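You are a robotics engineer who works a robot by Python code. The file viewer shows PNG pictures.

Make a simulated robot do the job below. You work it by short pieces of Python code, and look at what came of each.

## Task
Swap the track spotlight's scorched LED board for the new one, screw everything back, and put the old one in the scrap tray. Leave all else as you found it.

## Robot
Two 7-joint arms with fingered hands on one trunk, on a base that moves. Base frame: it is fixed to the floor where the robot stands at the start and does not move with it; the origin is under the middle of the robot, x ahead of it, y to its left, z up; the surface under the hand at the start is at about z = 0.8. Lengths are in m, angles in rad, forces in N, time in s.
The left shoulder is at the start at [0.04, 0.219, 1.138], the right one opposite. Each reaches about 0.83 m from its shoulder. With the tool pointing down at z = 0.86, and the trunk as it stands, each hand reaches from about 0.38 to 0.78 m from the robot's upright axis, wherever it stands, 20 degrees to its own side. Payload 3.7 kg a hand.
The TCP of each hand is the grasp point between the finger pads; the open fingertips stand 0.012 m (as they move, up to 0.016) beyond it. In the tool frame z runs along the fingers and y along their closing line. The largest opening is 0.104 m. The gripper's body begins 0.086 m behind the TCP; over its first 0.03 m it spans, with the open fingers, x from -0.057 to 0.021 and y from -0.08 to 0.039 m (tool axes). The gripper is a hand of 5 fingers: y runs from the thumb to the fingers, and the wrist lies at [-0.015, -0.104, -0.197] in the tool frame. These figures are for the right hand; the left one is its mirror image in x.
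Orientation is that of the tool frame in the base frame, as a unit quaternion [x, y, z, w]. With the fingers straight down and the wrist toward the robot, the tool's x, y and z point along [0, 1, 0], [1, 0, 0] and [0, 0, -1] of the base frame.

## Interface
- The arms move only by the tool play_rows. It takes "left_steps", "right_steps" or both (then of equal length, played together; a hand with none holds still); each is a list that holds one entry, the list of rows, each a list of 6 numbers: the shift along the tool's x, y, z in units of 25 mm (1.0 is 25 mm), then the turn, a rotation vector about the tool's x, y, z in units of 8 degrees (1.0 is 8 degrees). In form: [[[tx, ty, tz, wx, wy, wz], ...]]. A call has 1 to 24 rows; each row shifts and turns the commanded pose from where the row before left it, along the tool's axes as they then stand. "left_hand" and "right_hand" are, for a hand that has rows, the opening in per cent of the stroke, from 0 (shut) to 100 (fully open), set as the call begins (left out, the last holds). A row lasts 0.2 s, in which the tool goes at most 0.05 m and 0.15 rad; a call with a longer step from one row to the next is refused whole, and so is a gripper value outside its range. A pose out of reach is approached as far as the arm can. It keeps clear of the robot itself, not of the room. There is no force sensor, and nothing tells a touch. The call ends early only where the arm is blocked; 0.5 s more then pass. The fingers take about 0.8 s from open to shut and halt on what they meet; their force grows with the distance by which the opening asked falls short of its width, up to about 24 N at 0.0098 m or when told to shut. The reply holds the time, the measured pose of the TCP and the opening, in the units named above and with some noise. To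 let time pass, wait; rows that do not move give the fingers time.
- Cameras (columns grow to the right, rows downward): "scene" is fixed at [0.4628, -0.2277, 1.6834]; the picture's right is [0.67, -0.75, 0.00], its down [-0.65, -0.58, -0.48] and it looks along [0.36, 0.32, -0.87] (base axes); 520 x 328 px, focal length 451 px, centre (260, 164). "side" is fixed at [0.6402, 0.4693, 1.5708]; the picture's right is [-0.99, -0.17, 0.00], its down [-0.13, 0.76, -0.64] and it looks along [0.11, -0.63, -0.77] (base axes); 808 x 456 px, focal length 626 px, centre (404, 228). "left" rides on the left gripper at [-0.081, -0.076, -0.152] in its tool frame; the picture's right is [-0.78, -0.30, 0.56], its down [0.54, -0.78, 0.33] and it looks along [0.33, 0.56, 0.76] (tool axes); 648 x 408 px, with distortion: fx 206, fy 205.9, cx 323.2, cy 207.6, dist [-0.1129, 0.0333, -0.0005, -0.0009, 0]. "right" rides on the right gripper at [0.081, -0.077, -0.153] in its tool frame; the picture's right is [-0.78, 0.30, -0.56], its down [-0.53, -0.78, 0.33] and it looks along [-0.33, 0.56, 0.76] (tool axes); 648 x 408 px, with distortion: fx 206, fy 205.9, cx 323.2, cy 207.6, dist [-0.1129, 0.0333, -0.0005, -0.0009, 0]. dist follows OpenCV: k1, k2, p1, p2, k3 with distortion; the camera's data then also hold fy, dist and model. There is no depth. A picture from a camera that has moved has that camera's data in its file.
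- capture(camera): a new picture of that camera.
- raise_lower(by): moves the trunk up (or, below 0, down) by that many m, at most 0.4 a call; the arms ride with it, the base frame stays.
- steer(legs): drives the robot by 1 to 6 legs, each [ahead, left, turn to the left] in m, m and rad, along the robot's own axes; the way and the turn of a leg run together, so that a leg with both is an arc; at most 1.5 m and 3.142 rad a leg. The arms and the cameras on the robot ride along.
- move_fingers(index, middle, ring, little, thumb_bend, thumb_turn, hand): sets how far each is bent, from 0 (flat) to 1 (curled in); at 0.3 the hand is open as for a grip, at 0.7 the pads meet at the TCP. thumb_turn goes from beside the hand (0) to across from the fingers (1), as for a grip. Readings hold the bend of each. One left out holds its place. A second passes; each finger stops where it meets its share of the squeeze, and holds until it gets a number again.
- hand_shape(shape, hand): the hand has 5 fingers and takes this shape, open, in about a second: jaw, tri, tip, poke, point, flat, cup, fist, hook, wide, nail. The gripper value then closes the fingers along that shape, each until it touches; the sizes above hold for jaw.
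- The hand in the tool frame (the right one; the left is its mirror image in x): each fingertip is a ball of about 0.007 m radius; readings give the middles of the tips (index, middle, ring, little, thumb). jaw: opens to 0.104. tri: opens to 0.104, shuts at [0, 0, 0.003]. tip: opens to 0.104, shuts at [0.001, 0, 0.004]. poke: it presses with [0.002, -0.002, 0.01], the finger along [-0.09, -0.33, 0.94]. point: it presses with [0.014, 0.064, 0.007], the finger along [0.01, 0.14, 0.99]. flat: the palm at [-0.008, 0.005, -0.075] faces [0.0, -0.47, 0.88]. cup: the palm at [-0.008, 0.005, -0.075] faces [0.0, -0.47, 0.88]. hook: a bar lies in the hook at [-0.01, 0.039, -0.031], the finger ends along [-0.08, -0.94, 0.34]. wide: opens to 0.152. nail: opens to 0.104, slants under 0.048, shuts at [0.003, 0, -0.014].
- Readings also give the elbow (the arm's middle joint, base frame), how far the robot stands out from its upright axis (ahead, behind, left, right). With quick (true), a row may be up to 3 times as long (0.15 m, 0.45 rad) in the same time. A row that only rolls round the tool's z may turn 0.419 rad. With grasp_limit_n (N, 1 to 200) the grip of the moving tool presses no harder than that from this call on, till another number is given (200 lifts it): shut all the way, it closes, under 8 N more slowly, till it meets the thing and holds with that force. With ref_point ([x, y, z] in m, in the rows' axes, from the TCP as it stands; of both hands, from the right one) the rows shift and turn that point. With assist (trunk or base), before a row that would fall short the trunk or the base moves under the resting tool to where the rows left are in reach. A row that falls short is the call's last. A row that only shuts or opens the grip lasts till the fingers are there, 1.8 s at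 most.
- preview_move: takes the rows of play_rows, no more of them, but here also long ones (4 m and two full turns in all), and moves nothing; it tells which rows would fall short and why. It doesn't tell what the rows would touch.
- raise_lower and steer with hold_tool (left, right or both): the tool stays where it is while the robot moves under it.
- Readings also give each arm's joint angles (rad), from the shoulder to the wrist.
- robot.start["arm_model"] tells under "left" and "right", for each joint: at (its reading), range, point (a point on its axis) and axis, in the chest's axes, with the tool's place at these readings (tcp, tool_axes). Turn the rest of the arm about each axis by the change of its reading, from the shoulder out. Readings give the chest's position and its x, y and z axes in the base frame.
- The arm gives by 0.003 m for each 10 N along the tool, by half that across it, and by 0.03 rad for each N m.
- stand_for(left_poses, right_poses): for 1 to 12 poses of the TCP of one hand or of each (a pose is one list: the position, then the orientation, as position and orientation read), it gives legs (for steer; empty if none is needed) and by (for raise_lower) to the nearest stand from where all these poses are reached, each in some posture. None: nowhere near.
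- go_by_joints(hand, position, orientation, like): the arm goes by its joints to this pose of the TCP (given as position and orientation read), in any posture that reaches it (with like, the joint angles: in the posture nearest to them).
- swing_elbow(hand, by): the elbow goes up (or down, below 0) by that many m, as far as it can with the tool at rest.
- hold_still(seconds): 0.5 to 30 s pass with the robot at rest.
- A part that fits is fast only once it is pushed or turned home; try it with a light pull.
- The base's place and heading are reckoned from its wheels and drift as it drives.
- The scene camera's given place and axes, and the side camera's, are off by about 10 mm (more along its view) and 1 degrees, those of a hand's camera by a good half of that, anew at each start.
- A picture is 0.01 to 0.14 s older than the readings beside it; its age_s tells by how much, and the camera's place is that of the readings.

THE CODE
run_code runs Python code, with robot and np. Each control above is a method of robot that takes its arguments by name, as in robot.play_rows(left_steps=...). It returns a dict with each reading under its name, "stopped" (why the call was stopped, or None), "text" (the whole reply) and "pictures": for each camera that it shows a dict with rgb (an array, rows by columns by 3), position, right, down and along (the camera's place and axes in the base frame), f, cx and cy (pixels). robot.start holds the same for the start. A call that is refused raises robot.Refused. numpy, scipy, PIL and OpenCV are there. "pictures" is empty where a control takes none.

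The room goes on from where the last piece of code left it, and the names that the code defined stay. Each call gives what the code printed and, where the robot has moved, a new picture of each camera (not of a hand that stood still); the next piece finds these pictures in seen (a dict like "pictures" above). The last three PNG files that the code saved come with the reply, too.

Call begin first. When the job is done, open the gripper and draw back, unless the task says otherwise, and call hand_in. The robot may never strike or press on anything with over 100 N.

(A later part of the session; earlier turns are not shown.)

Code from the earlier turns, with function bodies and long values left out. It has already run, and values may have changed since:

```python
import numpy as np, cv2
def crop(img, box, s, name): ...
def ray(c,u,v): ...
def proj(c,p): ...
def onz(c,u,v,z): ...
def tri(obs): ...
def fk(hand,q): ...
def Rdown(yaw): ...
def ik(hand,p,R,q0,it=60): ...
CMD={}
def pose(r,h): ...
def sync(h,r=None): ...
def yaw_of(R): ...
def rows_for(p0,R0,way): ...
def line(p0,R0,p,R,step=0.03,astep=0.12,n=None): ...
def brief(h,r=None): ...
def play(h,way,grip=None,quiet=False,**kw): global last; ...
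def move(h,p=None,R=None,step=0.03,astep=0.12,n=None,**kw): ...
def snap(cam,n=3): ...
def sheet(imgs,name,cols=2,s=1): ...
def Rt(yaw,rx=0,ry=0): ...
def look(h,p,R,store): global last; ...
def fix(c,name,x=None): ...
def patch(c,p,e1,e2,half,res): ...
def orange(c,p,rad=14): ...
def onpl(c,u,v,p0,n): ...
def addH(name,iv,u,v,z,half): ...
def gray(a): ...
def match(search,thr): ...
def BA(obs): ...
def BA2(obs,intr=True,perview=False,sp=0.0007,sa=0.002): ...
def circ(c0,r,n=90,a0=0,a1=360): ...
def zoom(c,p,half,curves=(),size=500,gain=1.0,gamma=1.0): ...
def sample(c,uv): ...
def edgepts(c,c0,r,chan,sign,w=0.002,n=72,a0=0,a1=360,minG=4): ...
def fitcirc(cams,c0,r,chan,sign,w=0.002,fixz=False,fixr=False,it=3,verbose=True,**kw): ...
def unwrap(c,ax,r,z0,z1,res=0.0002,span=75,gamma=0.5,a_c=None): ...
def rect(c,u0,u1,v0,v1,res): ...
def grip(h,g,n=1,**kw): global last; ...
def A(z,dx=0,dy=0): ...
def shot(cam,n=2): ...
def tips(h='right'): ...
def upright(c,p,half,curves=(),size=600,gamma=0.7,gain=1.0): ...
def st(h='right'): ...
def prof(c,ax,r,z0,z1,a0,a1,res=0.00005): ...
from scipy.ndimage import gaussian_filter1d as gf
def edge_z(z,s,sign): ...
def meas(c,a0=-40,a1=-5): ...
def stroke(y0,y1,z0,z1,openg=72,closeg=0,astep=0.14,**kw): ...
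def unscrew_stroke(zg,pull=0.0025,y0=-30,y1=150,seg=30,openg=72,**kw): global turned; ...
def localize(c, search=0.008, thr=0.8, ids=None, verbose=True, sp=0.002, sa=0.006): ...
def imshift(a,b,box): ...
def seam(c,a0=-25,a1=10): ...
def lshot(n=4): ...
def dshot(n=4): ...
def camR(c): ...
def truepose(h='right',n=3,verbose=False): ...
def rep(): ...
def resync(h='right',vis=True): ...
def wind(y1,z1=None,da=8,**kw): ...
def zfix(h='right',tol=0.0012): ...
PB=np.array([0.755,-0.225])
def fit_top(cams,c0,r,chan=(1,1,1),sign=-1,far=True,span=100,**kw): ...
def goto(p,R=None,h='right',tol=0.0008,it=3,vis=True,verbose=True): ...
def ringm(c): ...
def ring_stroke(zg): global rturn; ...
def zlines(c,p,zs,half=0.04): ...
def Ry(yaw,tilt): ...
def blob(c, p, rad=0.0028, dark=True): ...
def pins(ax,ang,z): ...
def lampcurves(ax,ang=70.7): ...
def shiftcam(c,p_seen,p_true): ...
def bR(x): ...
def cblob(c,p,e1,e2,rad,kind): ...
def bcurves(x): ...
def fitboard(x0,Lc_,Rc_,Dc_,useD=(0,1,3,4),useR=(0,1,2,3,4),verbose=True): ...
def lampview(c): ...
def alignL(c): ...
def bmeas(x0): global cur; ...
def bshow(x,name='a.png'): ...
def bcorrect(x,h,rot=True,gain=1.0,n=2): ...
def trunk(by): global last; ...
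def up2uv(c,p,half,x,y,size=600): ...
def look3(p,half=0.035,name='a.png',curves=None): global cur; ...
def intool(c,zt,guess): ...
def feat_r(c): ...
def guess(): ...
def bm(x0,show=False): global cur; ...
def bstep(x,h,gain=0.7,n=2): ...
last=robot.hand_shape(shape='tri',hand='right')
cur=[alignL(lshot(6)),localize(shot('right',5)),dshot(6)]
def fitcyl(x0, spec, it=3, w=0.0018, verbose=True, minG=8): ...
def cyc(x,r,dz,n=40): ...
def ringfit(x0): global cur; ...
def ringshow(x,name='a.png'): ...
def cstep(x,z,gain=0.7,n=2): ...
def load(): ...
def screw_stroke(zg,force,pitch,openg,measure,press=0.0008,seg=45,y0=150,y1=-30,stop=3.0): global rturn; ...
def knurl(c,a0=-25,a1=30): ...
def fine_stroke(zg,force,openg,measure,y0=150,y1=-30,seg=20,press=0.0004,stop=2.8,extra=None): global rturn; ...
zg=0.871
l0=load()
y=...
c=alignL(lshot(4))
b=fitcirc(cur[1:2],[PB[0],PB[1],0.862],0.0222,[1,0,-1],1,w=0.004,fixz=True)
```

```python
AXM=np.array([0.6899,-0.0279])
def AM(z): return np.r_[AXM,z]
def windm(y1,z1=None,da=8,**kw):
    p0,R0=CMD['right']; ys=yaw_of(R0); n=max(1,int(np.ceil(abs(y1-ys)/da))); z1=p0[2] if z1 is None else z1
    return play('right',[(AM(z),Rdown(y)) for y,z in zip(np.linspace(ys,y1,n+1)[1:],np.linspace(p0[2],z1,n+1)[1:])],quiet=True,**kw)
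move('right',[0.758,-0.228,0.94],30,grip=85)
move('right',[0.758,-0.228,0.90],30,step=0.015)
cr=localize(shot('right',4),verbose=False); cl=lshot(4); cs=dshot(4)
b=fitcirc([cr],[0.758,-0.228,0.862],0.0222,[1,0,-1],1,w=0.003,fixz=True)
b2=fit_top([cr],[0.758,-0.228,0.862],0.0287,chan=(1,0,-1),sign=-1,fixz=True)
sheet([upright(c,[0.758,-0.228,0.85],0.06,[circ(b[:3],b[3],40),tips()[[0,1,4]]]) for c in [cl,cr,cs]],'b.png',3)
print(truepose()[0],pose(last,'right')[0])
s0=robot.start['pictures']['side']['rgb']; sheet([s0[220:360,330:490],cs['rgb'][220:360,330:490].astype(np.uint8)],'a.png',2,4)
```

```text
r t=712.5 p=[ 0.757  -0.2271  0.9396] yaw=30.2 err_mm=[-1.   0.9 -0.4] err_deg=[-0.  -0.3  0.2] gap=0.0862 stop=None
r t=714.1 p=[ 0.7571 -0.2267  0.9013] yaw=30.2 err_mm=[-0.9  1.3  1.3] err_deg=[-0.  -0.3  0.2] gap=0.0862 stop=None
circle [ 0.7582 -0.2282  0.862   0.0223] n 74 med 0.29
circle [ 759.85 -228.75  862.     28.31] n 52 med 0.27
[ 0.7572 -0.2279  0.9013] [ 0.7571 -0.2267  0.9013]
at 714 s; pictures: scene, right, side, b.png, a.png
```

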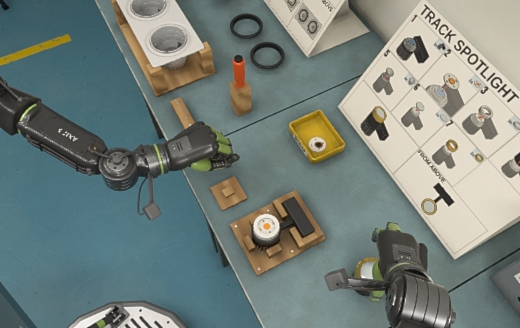

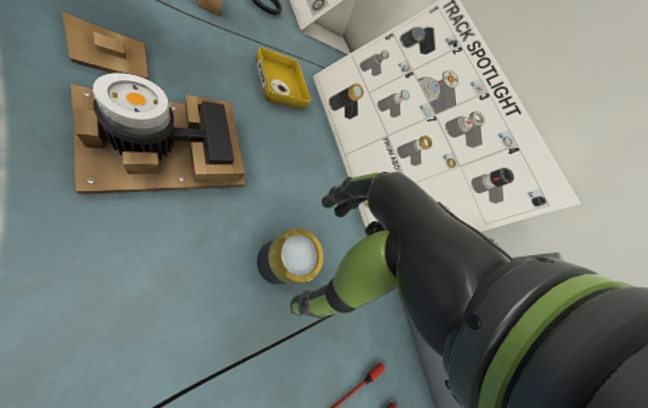

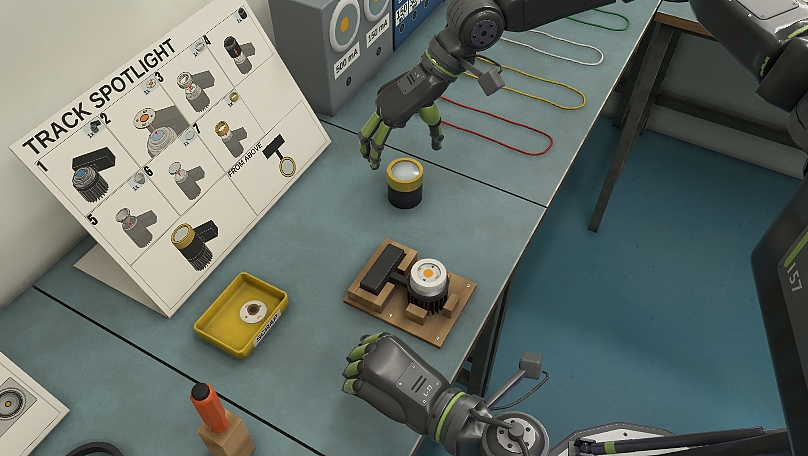

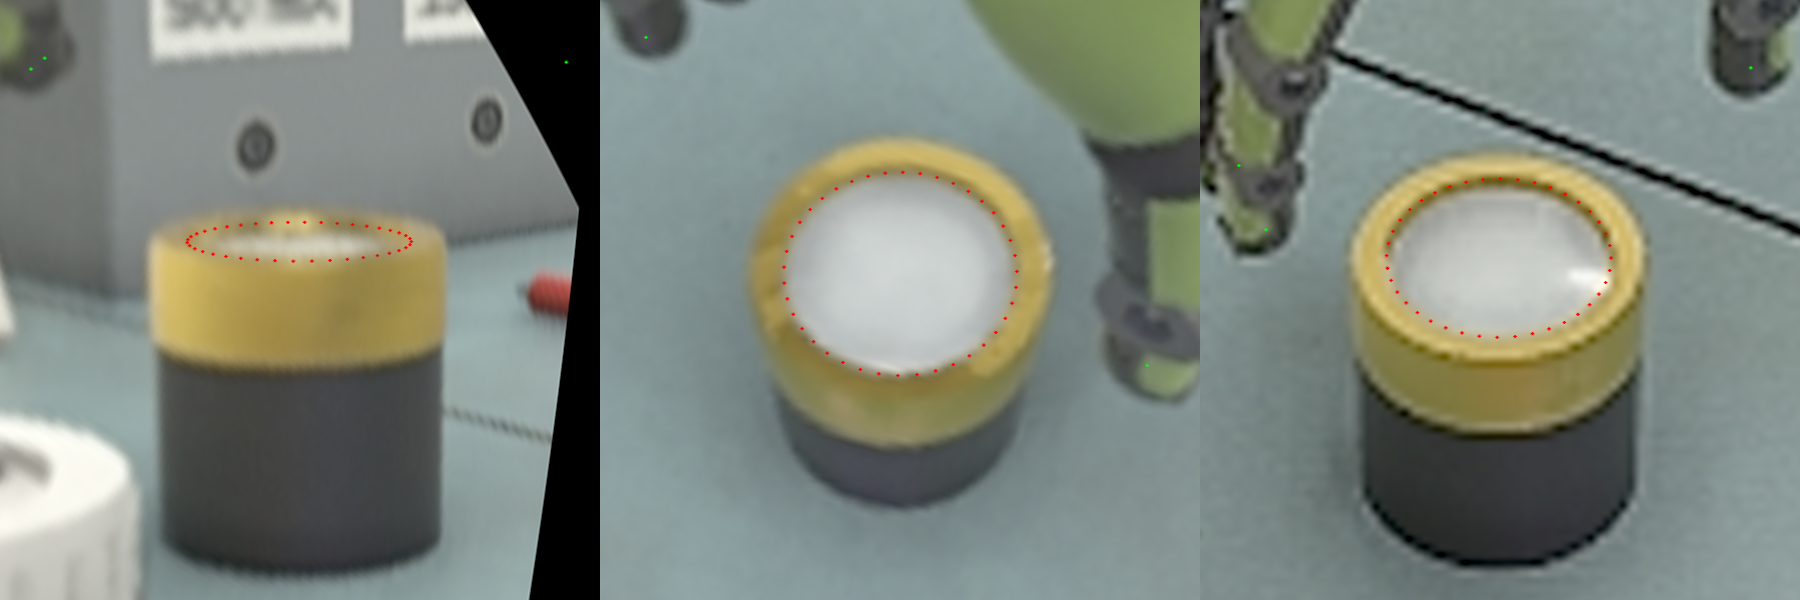

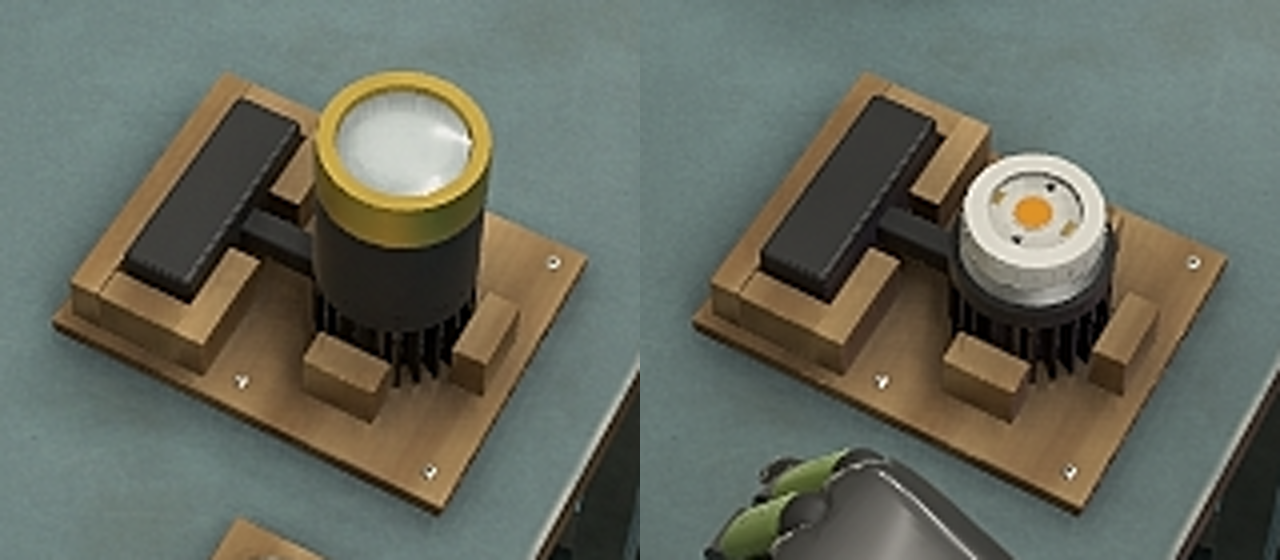

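```python
PB2=np.array([0.7590,-0.2285])
move('right',[*PB2,0.87],30,step=0.012,quiet=True)
goto([*PB2,0.8365],30,it=2)
cr=localize(shot('right',4),verbose=False); cl=lshot(4); cs=dshot(4)
sheet([upright(c,[*PB2,0.845],0.06,[circ([*PB2,0.862],0.0287,40),tips()[[0,1,4]]]) for c in [cl,cr,cs]],'b.png',3)
st()
```

```text
goto err [-0.8  0.7  0.1] [-0.02 -0.2   0.09]
r t=716.1 p=[ 0.7582 -0.2281  0.8363] yaw=30.0 err_mm=[-0.8  0.4 -0.2] err_deg=[-0.1 -0.2 -0. ] gap=0.0862 stop=None
   tips [[0.009, 0.0513, 0.0044], [-0.0089, 0.0508, 0.0039]] [-0.0004, -0.0518, 0.0036]
at 716 s; pictures: scene, right, side, b.png
```

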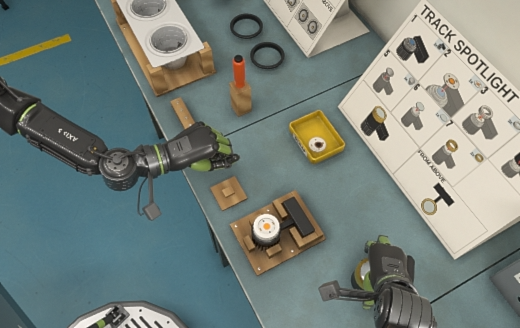

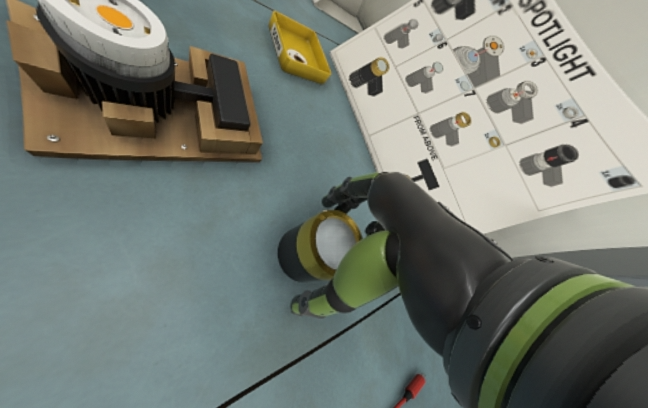

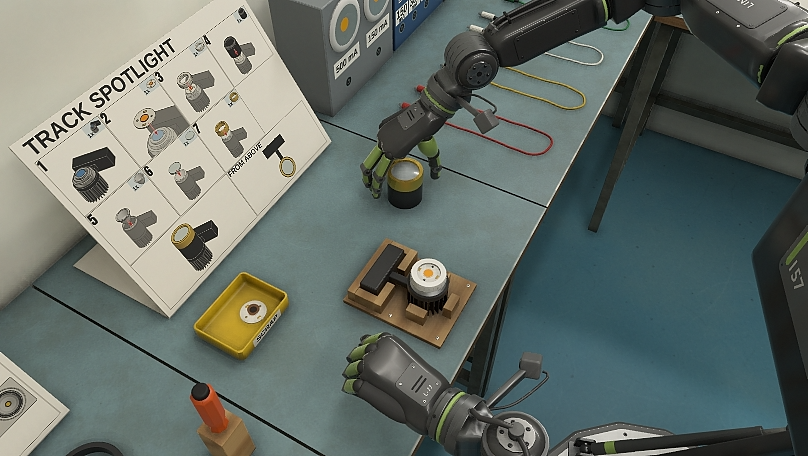

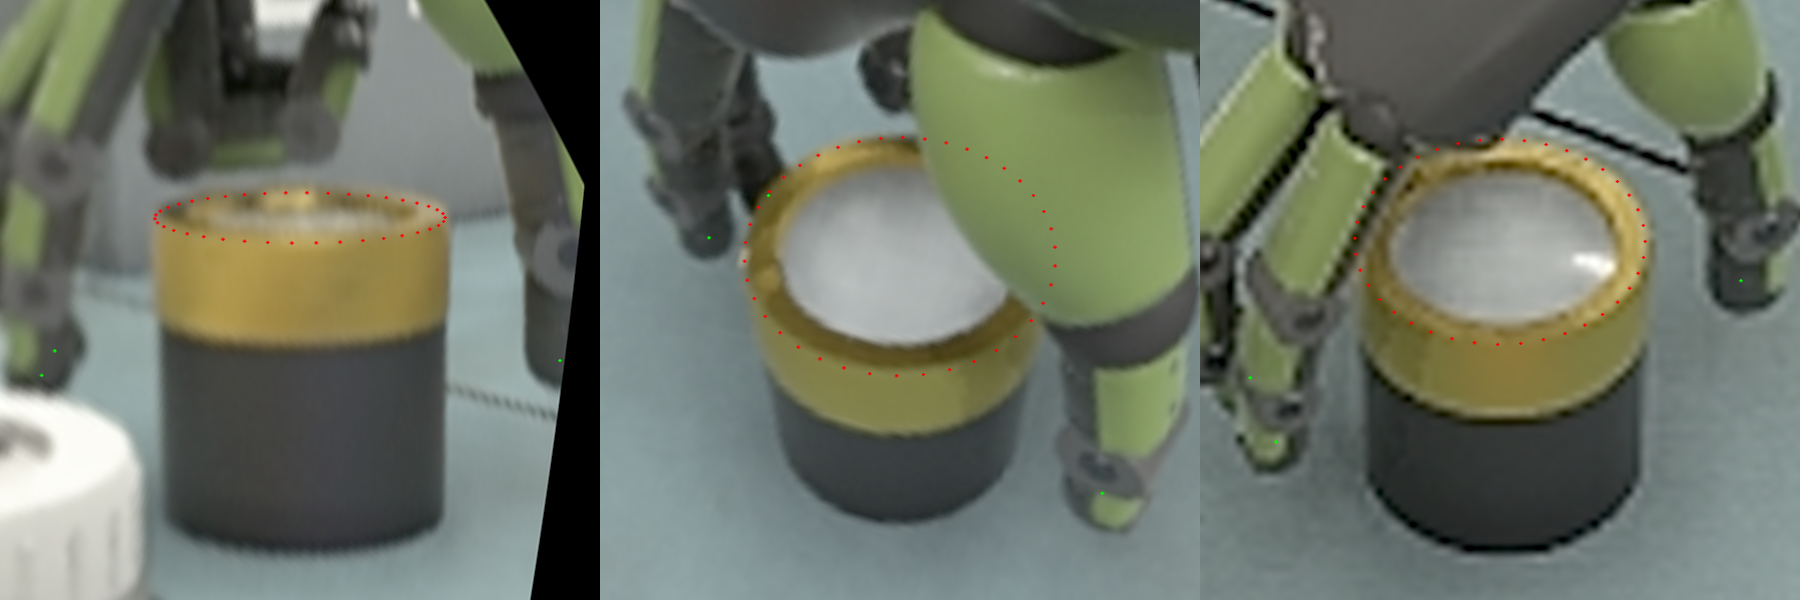

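```python
move('right',[0.7592,-0.2288,0.8355],30,quiet=True)
grip('right',62,n=2,grasp_limit_n=200)
grip('right',0,n=4,grasp_limit_n=6); st()
grip('right',0,n=3,grasp_limit_n=14); st()
move('right',[0.7592,-0.2288,0.8555],30,step=0.005)
cr=localize(shot('right',4),verbose=False); cl=lshot(4); cs=dshot(4)
sheet([upright(c,[*PB2,0.865],0.06,[circ([*PB2,0.882],0.0287,40),tips()[[0,1,4]]]) for c in [cl,cr,cs]],'b.png',3)
st()
```

```text
r t=719.5 p=[ 0.7581 -0.2286  0.8361] yaw=30.0 err_mm=[-1.1  0.2  0.6] err_deg=[-0.1 -0.2 -0. ] gap=0.0519 stop=None
   tips [[0.0088, 0.0323, 0.0039], [-0.0091, 0.0316, 0.0041]] [-0.0003, -0.0348, 0.0032]
r t=720.3 p=[ 0.7581 -0.2285  0.8364] yaw=30.2 err_mm=[-1.1  0.3  0.9] err_deg=[-0.  -0.3  0.2] gap=0.0488 stop=None
   tips [[0.0073, 0.0306, 0.0038], [-0.0091, 0.0316, 0.0041]] [-0.0001, -0.0341, 0.0032]
r t=721.8 p=[ 0.7577 -0.2283  0.8549] yaw=30.2 err_mm=[-1.5  0.5 -0.6] err_deg=[-0.  -0.3  0.2] gap=0.0491 stop=None
r t=721.8 p=[ 0.7577 -0.2283  0.8549] yaw=30.2 err_mm=[-1.5  0.5 -0.6] err_deg=[-0.  -0.3  0.2] gap=0.0491 stop=None
   tips [[0.0073, 0.0306, 0.0038], [-0.0091, 0.0316, 0.0041]] [-0.0001, -0.0341, 0.0032]
at 722 s; pictures: scene, right, side, b.png
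```

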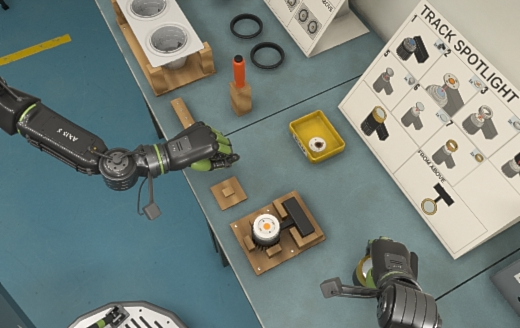

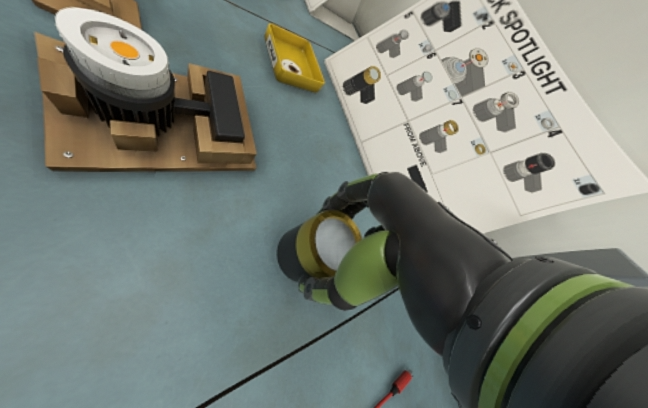

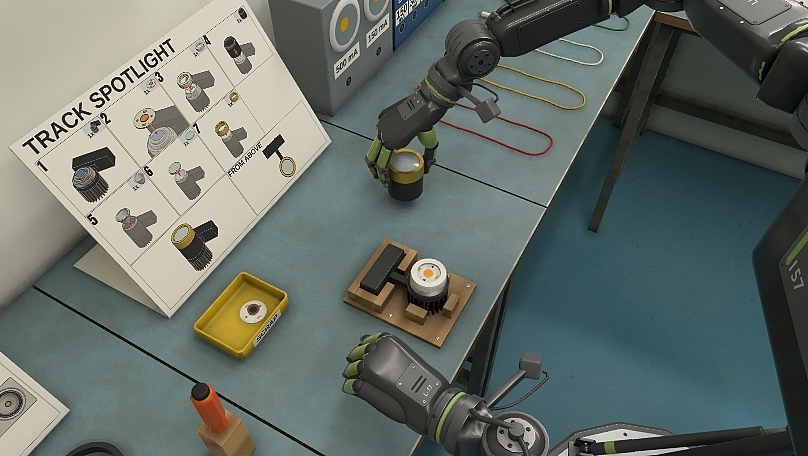

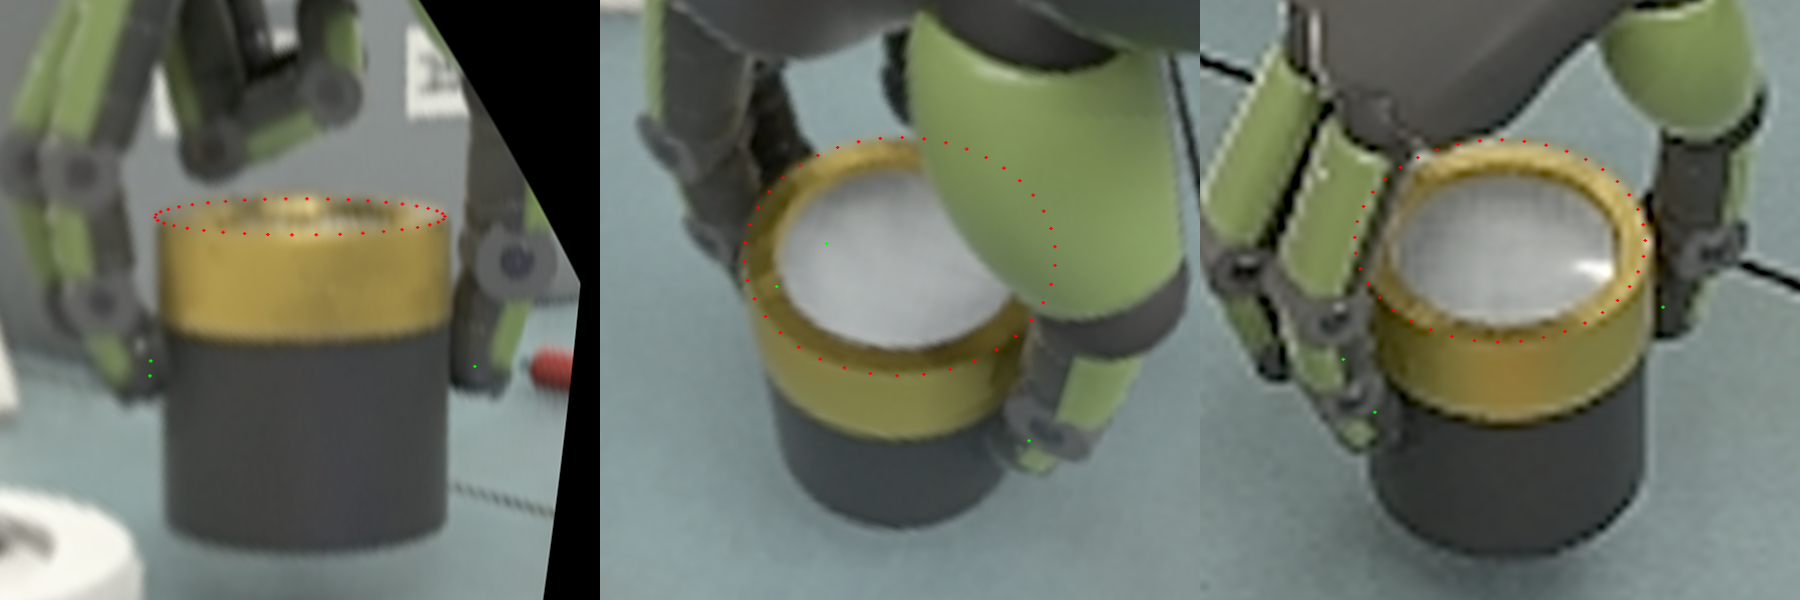

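```python
move('right',[0.7592,-0.2288,0.95],30,step=0.015,quiet=True)
move('right',AM(0.95),42,step=0.02,quiet=True)
move('right',AM(0.917),42,step=0.008)
def cams3():
    return lshot(4),localize(shot('right',4),verbose=False),dshot(4)
cl,cr,cs=cams3()
def bspec(cl,cr,cs):
    # origin = centre of barrel bottom; bezel 0.042..0.061
    G=(1,0,-1); K=(-1,-1,-1)
    return [(cl,0.029,0.042,'near',(-60,60),-1,G),(cs,0.029,0.042,'near',(-70,70),-1,G),(cr,0.029,0.042,'near',(-70,40),-1,G),
            (cl,0.028,0.0,'near',(-60,60),-1,K),(cs,0.0222,0.061,'near',(-70,70),1,G),(cr,0.0222,0.061,'near',(-70,50),1,G)]
x0=np.r_[AXM,0.8825,0,0]
sheet([upright(c,AM(0.90),0.06,[cyc(x0,0.028,0),cyc(x0,0.029,0.042),cyc(x0,0.029,0.061),circ(AM(0.875),0.0243,40)]) for c in [cl,cr,cs]],'b.png',3)
```

```text
r t=727.7 p=[ 0.6887 -0.0266  0.9168] yaw=42.2 err_mm=[-1.2  1.3 -0.2] err_deg=[-0.6 -0.1  0.2] gap=0.0487 stop=None
at 728 s; pictures: scene, right, side, b.png
```

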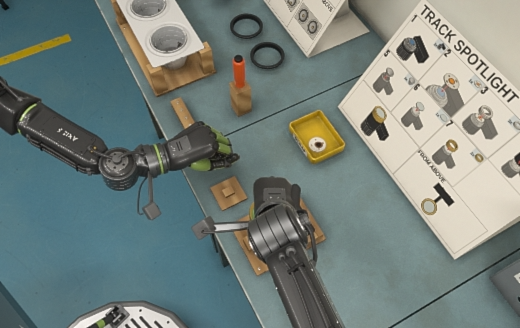

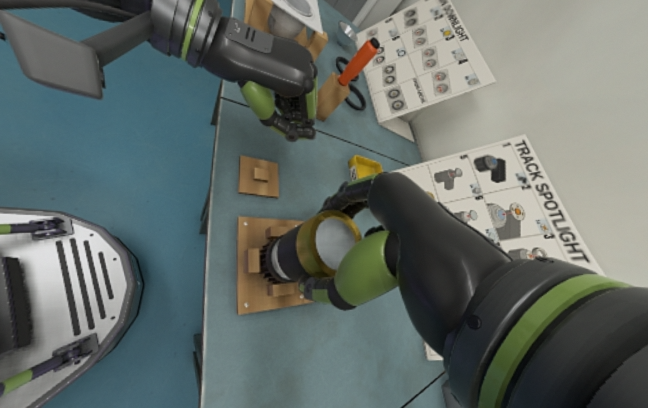

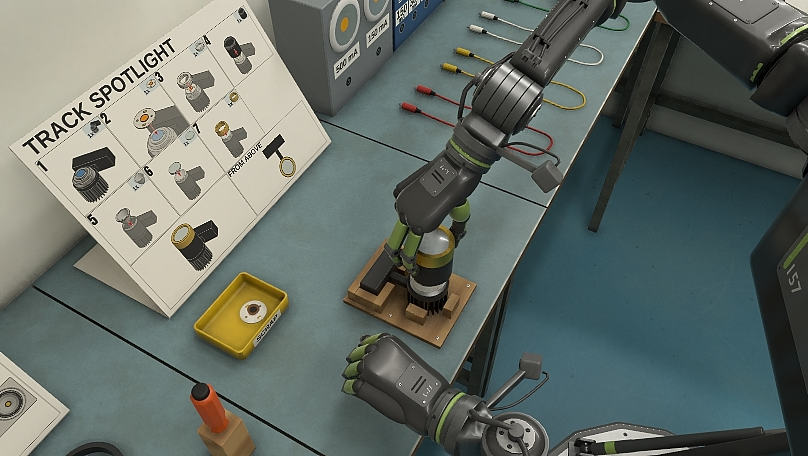

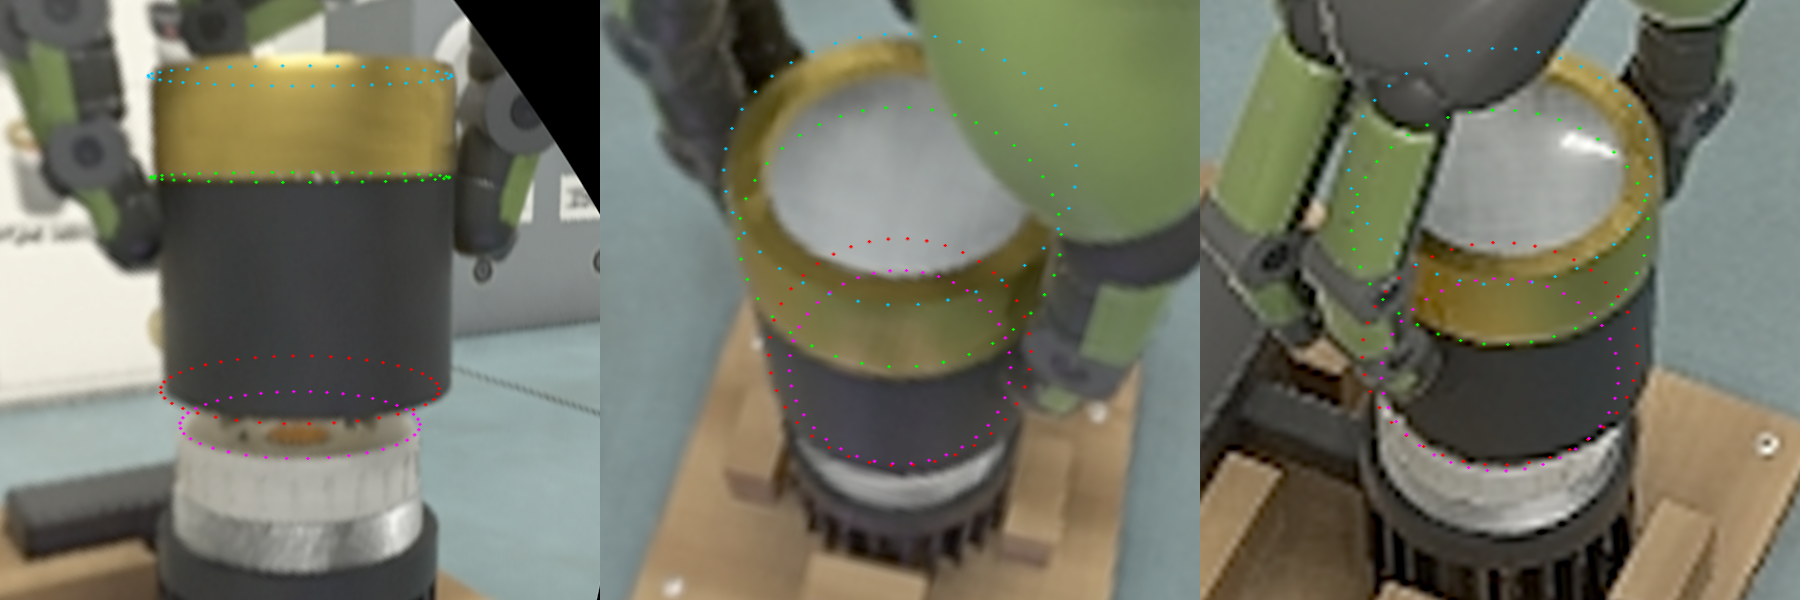

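```python
G=(1,0,-1); K=(1,1,1)
def bspec(cl,cr,cs):
    return [(cl,0.029,0.042,'near',(-60,60),1,G),(cs,0.029,0.042,'near',(-30,70),-1,G),(cr,0.029,0.042,'near',(-70,40),-1,G),
            (cl,0.028,0.0,'near',(-60,60),1,K),(cs,0.028,0.0,'near',(-50,60),1,K),(cr,0.028,0.0,'near',(-50,50),1,K),(cs,0.0222,0.061,'near',(-20,80),1,G),(cr,0.0222,0.061,'near',(-80,50),1,G)]
def sil(c,ax,r,z0,z1,chan=(1,1,1),sgn=(1,1),w=0.003):
    # lateral offsets (mm, to picture right) of left & right silhouette edges relative to the model
    o=c['position']; d=ax-o[:2]; D=np.linalg.norm(d); u=d/D; rt=np.array([u[1],-u[0]])
    rr=r*D/np.sqrt(D*D-r*r); zs=np.linspace(z0,z1,15); s=np.linspace(-w,w,121); out=[]
    for side,sg in zip((-1,1),sgn):
        ph=np.arcsin(r/D); t=-u*np.sin(ph)+side*rt*np.cos(ph)
        P=np.array([[[*(ax+t*(r+k)),z] for k in s] for z in zs])
        v=(sample(c,proj(c,P.reshape(-1,3)).reshape(15,121,2))@np.array(chan,float)).mean(0)
        g=gf(v,5,order=1)*sg; k=g[8:-8].argmax()+8; out.append(s[k]*1000*side)
    return np.round(out,2), round((out[0]+out[1])/2,2), rt.round(2)
print('left barrel lo',sil(cl,AXM,0.028,0.885,0.893,w=0.004)); print('left barrel hi',sil(cl,AXM,0.028,0.895,0.902,w=0.004))
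print('left collar',sil(cl,AXM,0.028,0.849,0.853)); print('left ring',sil(cl,AXM,0.0245,0.866,0.873,sgn=(-1,-1)))
print('right barrel',sil(cr,AXM,0.028,0.884,0.895,w=0.004)); print('right collar',sil(cr,AXM,0.028,0.846,0.853))
print('side barrel',sil(cs,AXM,0.028,0.884,0.895,w=0.004)); print('side collar',sil(cs,AXM,0.028,0.846,0.853))
xb=fitcyl(np.r_[AXM+[-0.0015,0],0.8825,0,0],bspec(cl,cr,cs))
lspec=lambda cl,cr,cs:[(c,0.0248,0,'near',(-65,65),-1,K) for c in (cl,cr,cs)]
xl=fitcyl(np.r_[AXM,0.854,0,0],lspec(cl,cr,cs))
sheet([upright(c,AM(0.89),0.06,[cyc(xb,0.028,0),cyc(xb,0.029,0.042),cyc(xb,0.0222,0.061),cyc(xl,0.0248,0)]) for c in [cl,cr,cs]],'b.png',3)
```

```text
left barrel lo (array([0.47, 2.2 ]), np.float64(1.33), array([-0.75, -0.66]))
left barrel hi (array([0.4 , 1.93]), np.float64(1.17), array([-0.75, -0.66]))
left collar (array([0.5 , 0.35]), np.float64(0.43), array([-0.75, -0.66]))
left ring (array([ 0.15, -0.95]), np.float64(-0.4), array([-0.75, -0.66]))
right barrel (array([-0.53, -2.27]), np.float64(-1.4), array([-0.09, -1.  ]))
right collar (array([-0.45,  0.95]), np.float64(0.25), array([-0.09, -1.  ]))
side barrel (array([-0.33,  3.  ]), np.float64(1.33), array([-0.99, -0.11]))
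side collar (array([0.85, 0.85]), np.float64(0.85), array([-0.99, -0.11]))
centre-axis mm [-0.6  -0.74] z 883.25 tilt [0.3 0.3] n [0, 30, 29, 30, 30, 28, 30, 30] med px 0.31
centre-axis mm [ 1.29 -1.01] z 852.75 tilt [1.1 3.5] n [30, 30, 30] med px 0.12
at 728 s; pictures: b.png
```

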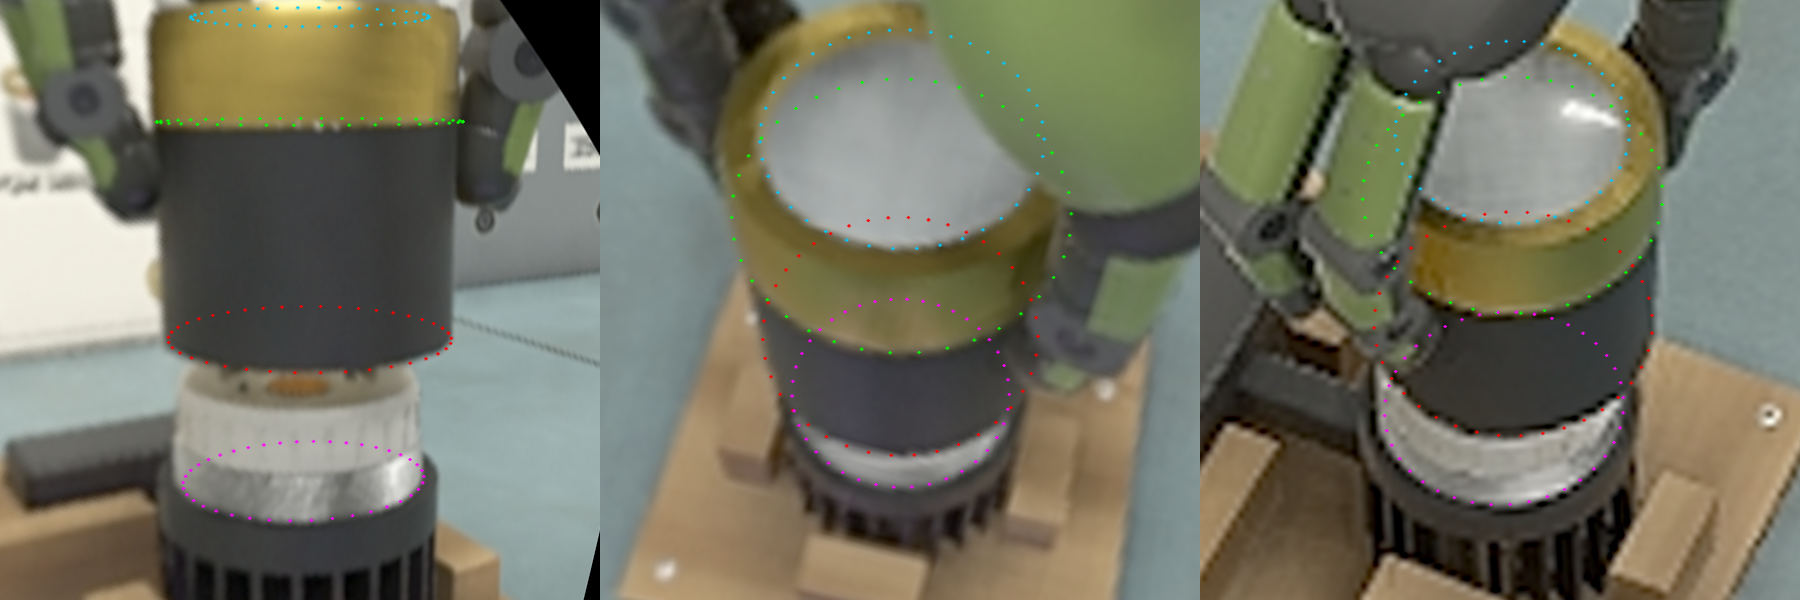

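```python
def bspec(cl,cr,cs):
    return [(cl,0.029,0.042,'near',(-60,60),-1,G),(cs,0.029,0.042,'near',(-30,70),-1,G),(cr,0.029,0.042,'near',(-70,40),-1,G),
            (cl,0.028,0.0,'near',(-60,60),1,K),(cs,0.028,0.0,'near',(-50,60),1,K),(cr,0.028,0.0,'near',(-50,50),1,K),(cs,0.0222,0.061,'near',(-20,80),1,G),(cr,0.0222,0.061,'near',(-80,50),1,G)][1:]
def bshow(xb,name='b.png'):
    sheet([upright(c,AM(0.875),0.045,[cyc(xb,0.028,0),circ(AM(0.854),0.0248,40)]) for c in [cl,cr,cs]],name,3)
def bmeas(x):
    global cl,cr,cs
    cl,cr,cs=cams3(); xb=fitcyl(x,bspec(cl,cr,cs),verbose=False)
    a=sil(cl,AXM,0.028,xb[2]+0.002,xb[2]+0.012); b=sil(cl,AXM,0.0248,0.856,0.8625,sgn=(-1,-1))
    print('barrel-AXM',np.round((xb[:2]-AXM)*1000,2),'z',round(xb[2]*1000,2),'tilt',np.degrees(xb[3:]).round(1),'| left sil barrel',a[:2],'spigot',b[:2],'load',tuple(map(float,load())))
    return xb
def bstep(x,z,gain=0.8,n=2):
    d=np.r_[(AXM-x[:2])*gain,z-x[2]]
    assert np.linalg.norm(d[:2])<0.004 and abs(d[2])<0.012, d
    move('right',CMD['right'][0]+d,n=n,quiet=True); y=x.copy(); y[:3]+=d; return y
xb=bmeas(bstep(xb,0.8785,0.9)); bshow(xb)
```

```text
barrel-AXM [0.15 0.32] z 876.64 tilt [-0.3  0.9] | left sil barrel (array([-2. , -0.8]), np.float64(-1.4)) spigot (array([-1.1,  0.1]), np.float64(-0.5)) load (0.8, 0.2, 0.3)
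at 729 s; pictures: scene, right, side, b.png
```

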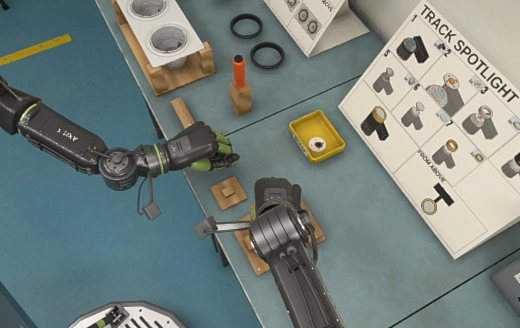

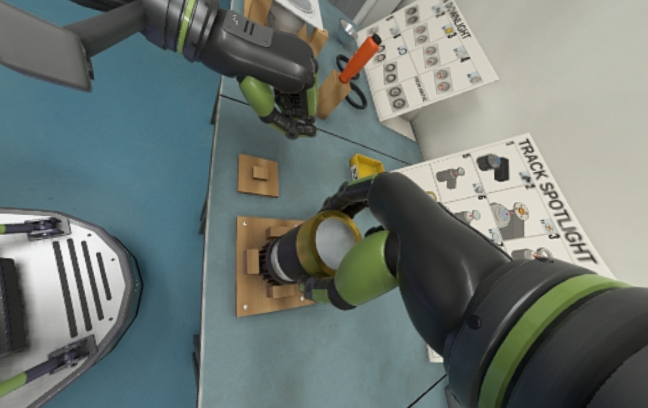

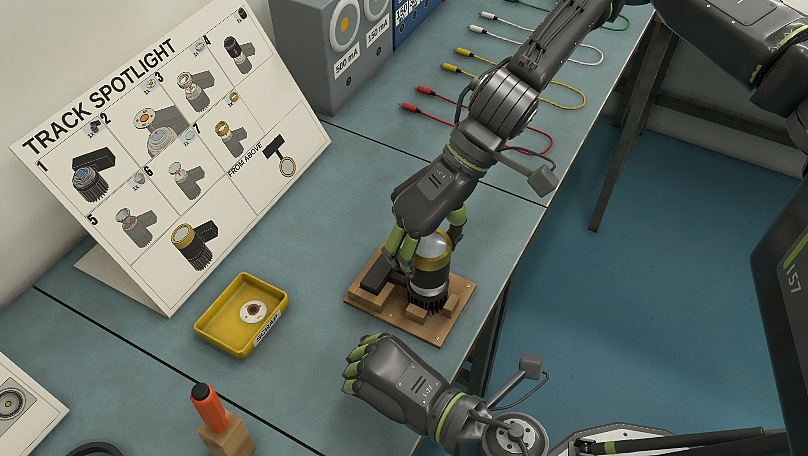

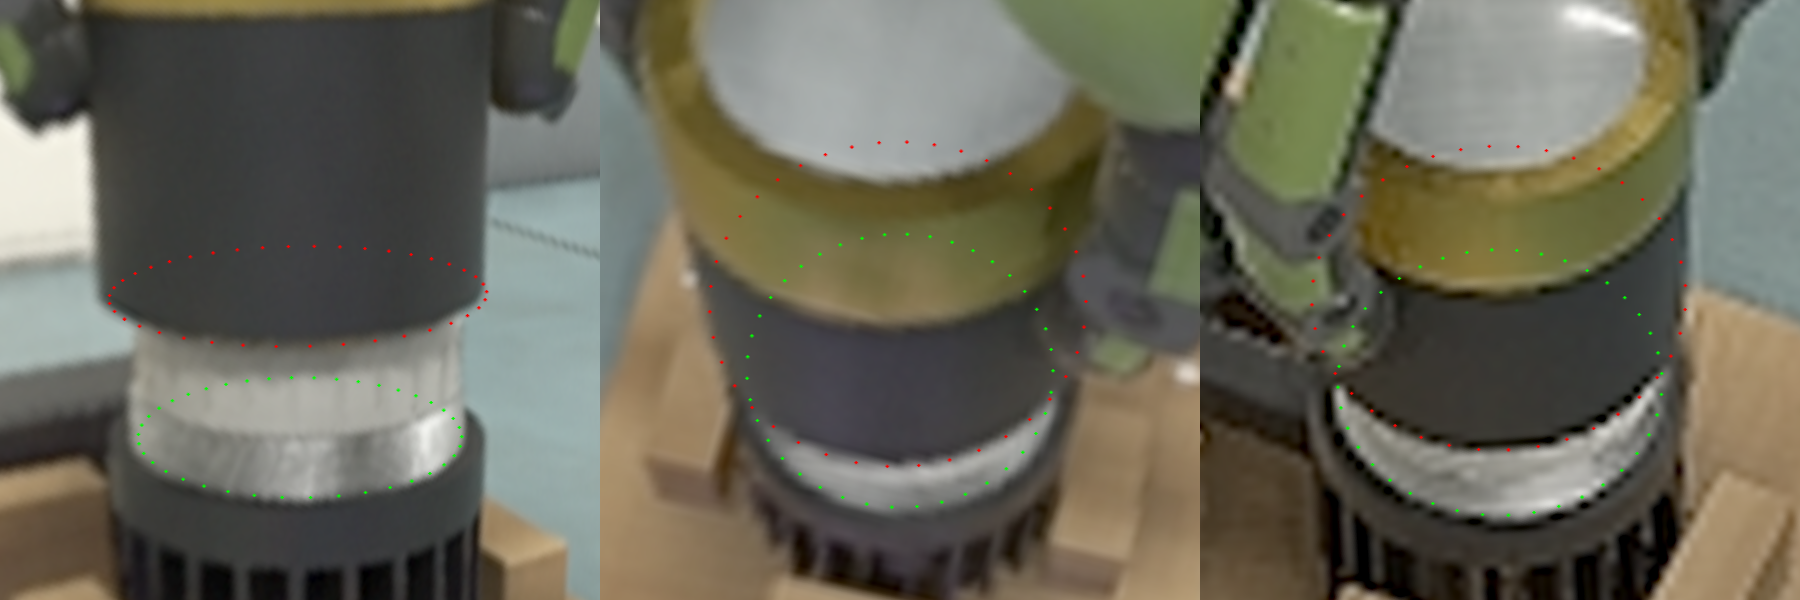

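```python
move('right',CMD['right'][0]+[-0.0004,-0.0005,-0.0035],n=3,quiet=True); xb[2]-=0.0035
xb=bmeas(xb)
if xb[2]<0.8742:
    move('right',CMD['right'][0]+[0,0,-0.0035],n=3,quiet=True); xb[2]-=0.0035
    xb=bmeas(xb)
bshow(xb); st()
```

```text
barrel-AXM [ 0.41 -0.08] z 873.15 tilt [0.  0.6] | left sil barrel (array([-1.15, -0.1 ]), np.float64(-0.62)) spigot (array([-1.1,  0.2]), np.float64(-0.45)) load (0.8, 0.2, -0.2)
barrel-AXM [-0.27 -0.57] z 869.2 tilt [-0.  1.] | left sil barrel (array([-1.,  0.]), np.float64(-0.5)) spigot (array([-1.1,  0.2]), np.float64(-0.45)) load (0.8, 0.2, -0.8)
r t=730.8 p=[ 0.6928 -0.0259  0.9045] yaw=42.2 err_mm=[ 0.9  2.6 -0.8] err_deg=[-0.4 -0.1  0.2] gap=0.0487 stop=None
   tips [[0.0073, 0.0306, 0.0038], [-0.0091, 0.0316, 0.0041]] [-0.0001, -0.0341, 0.0032]
at 731 s; pictures: scene, right, side, b.png
```

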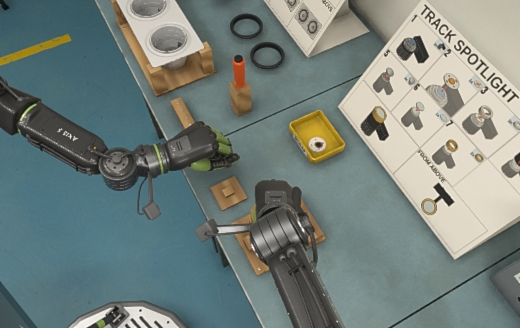

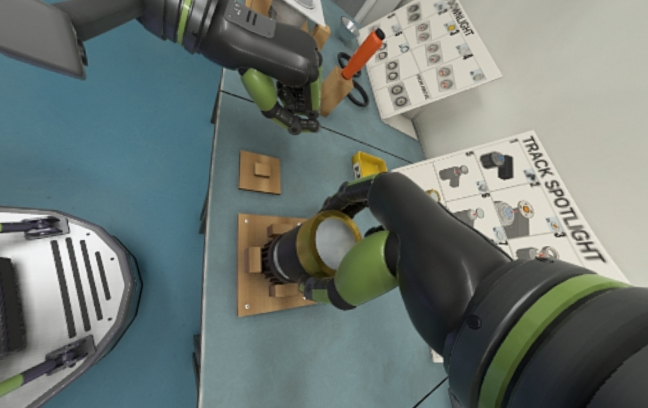

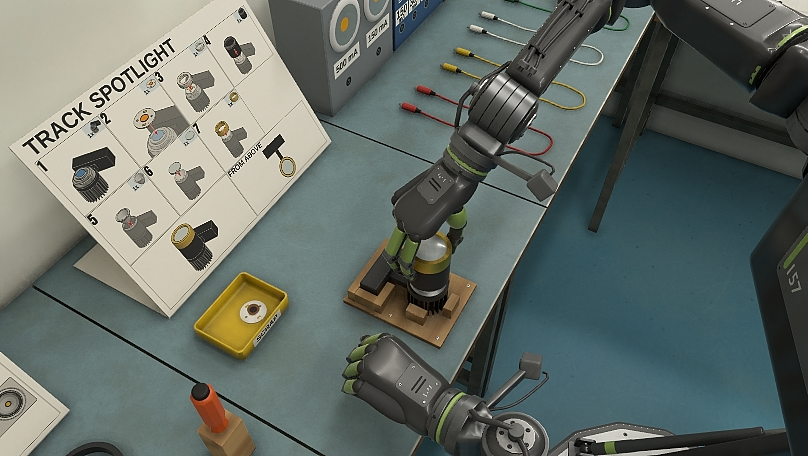

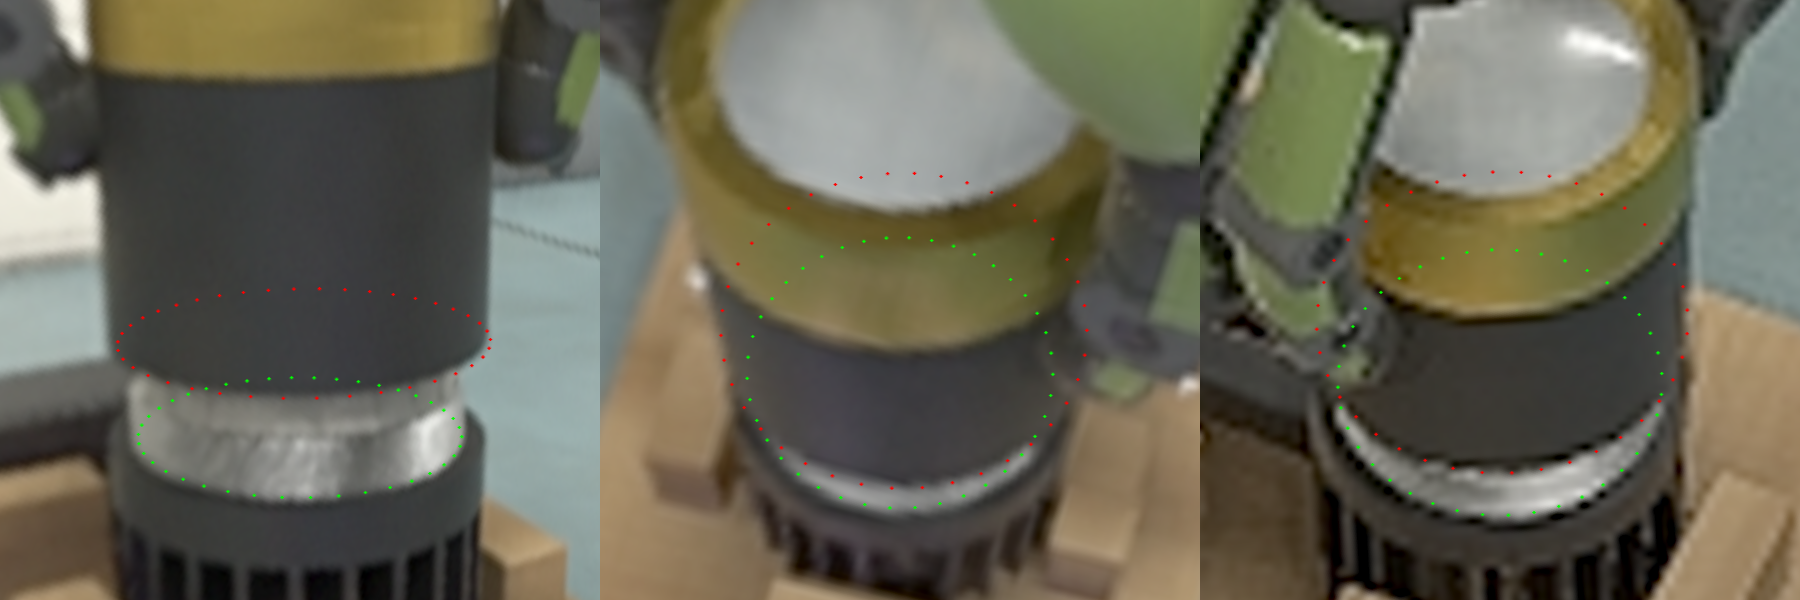

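```python
for dz in (0.0035,0.0035,0.003,0.002):
    z0=xb[2]
    move('right',CMD['right'][0]+[0,0,-dz],n=3,quiet=True); xb[2]-=dz
    xb=bmeas(xb); 
    try: print('   meas',meas(alignL(cl)))
    except Exception as e: print(e)
    if xb[2]>z0-dz+0.0015 or xb[2]<0.8575: break
bshow(xb); st()
```

```text
barrel-AXM [-0.13  0.16] z 865.34 tilt [0.3 0.7] | left sil barrel (array([-0.85,  0.35]), np.float64(-0.25)) spigot (array([-1.1,  0.1]), np.float64(-0.5)) load (0.8, 0.2, -1.4)
   meas [908.15 845.73  62.42]
barrel-AXM [ 0.77 -0.51] z 862.56 tilt [0.1 0.4] | left sil barrel (array([-0.85,  0.05]), np.float64(-0.4)) spigot (array([-1.15,  0.1 ]), np.float64(-0.52)) load (0.8, 0.2, 0.4)
   meas [905.98 846.22  59.76]
barrel-AXM [ 1.61 -0.65] z 859.24 tilt [-0.4  0.4] | left sil barrel (array([-1.55, -0.65]), np.float64(-1.1)) spigot (array([0.9 , 0.45]), np.float64(0.68)) load (0.8, 0.2, -1.0)
   meas [902.73 846.18  56.54]
barrel-AXM [-0.35  2.67] z 856.11 tilt [2.7 0.8] | left sil barrel (array([-0.4 ,  0.25]), np.float64(-0.07)) spigot (array([ 1.6 , -2.05]), np.float64(-0.23)) load (-0.4, 0.2, -0.6)
   meas [897.81 843.82  53.99]
r t=734.4 p=[ 0.6905 -0.0267  0.8927] yaw=42.2 err_mm=[-1.4  1.8 -0.6] err_deg=[-0.5 -0.2  0.2] gap=0.0484 stop=None
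   tips [[0.0099, 0.0313, 0.0039], [-0.0091, 0.0308, 0.0041]] [0.0, -0.0347, 0.0032]
at 734 s; pictures: scene, right, side, b.png
```

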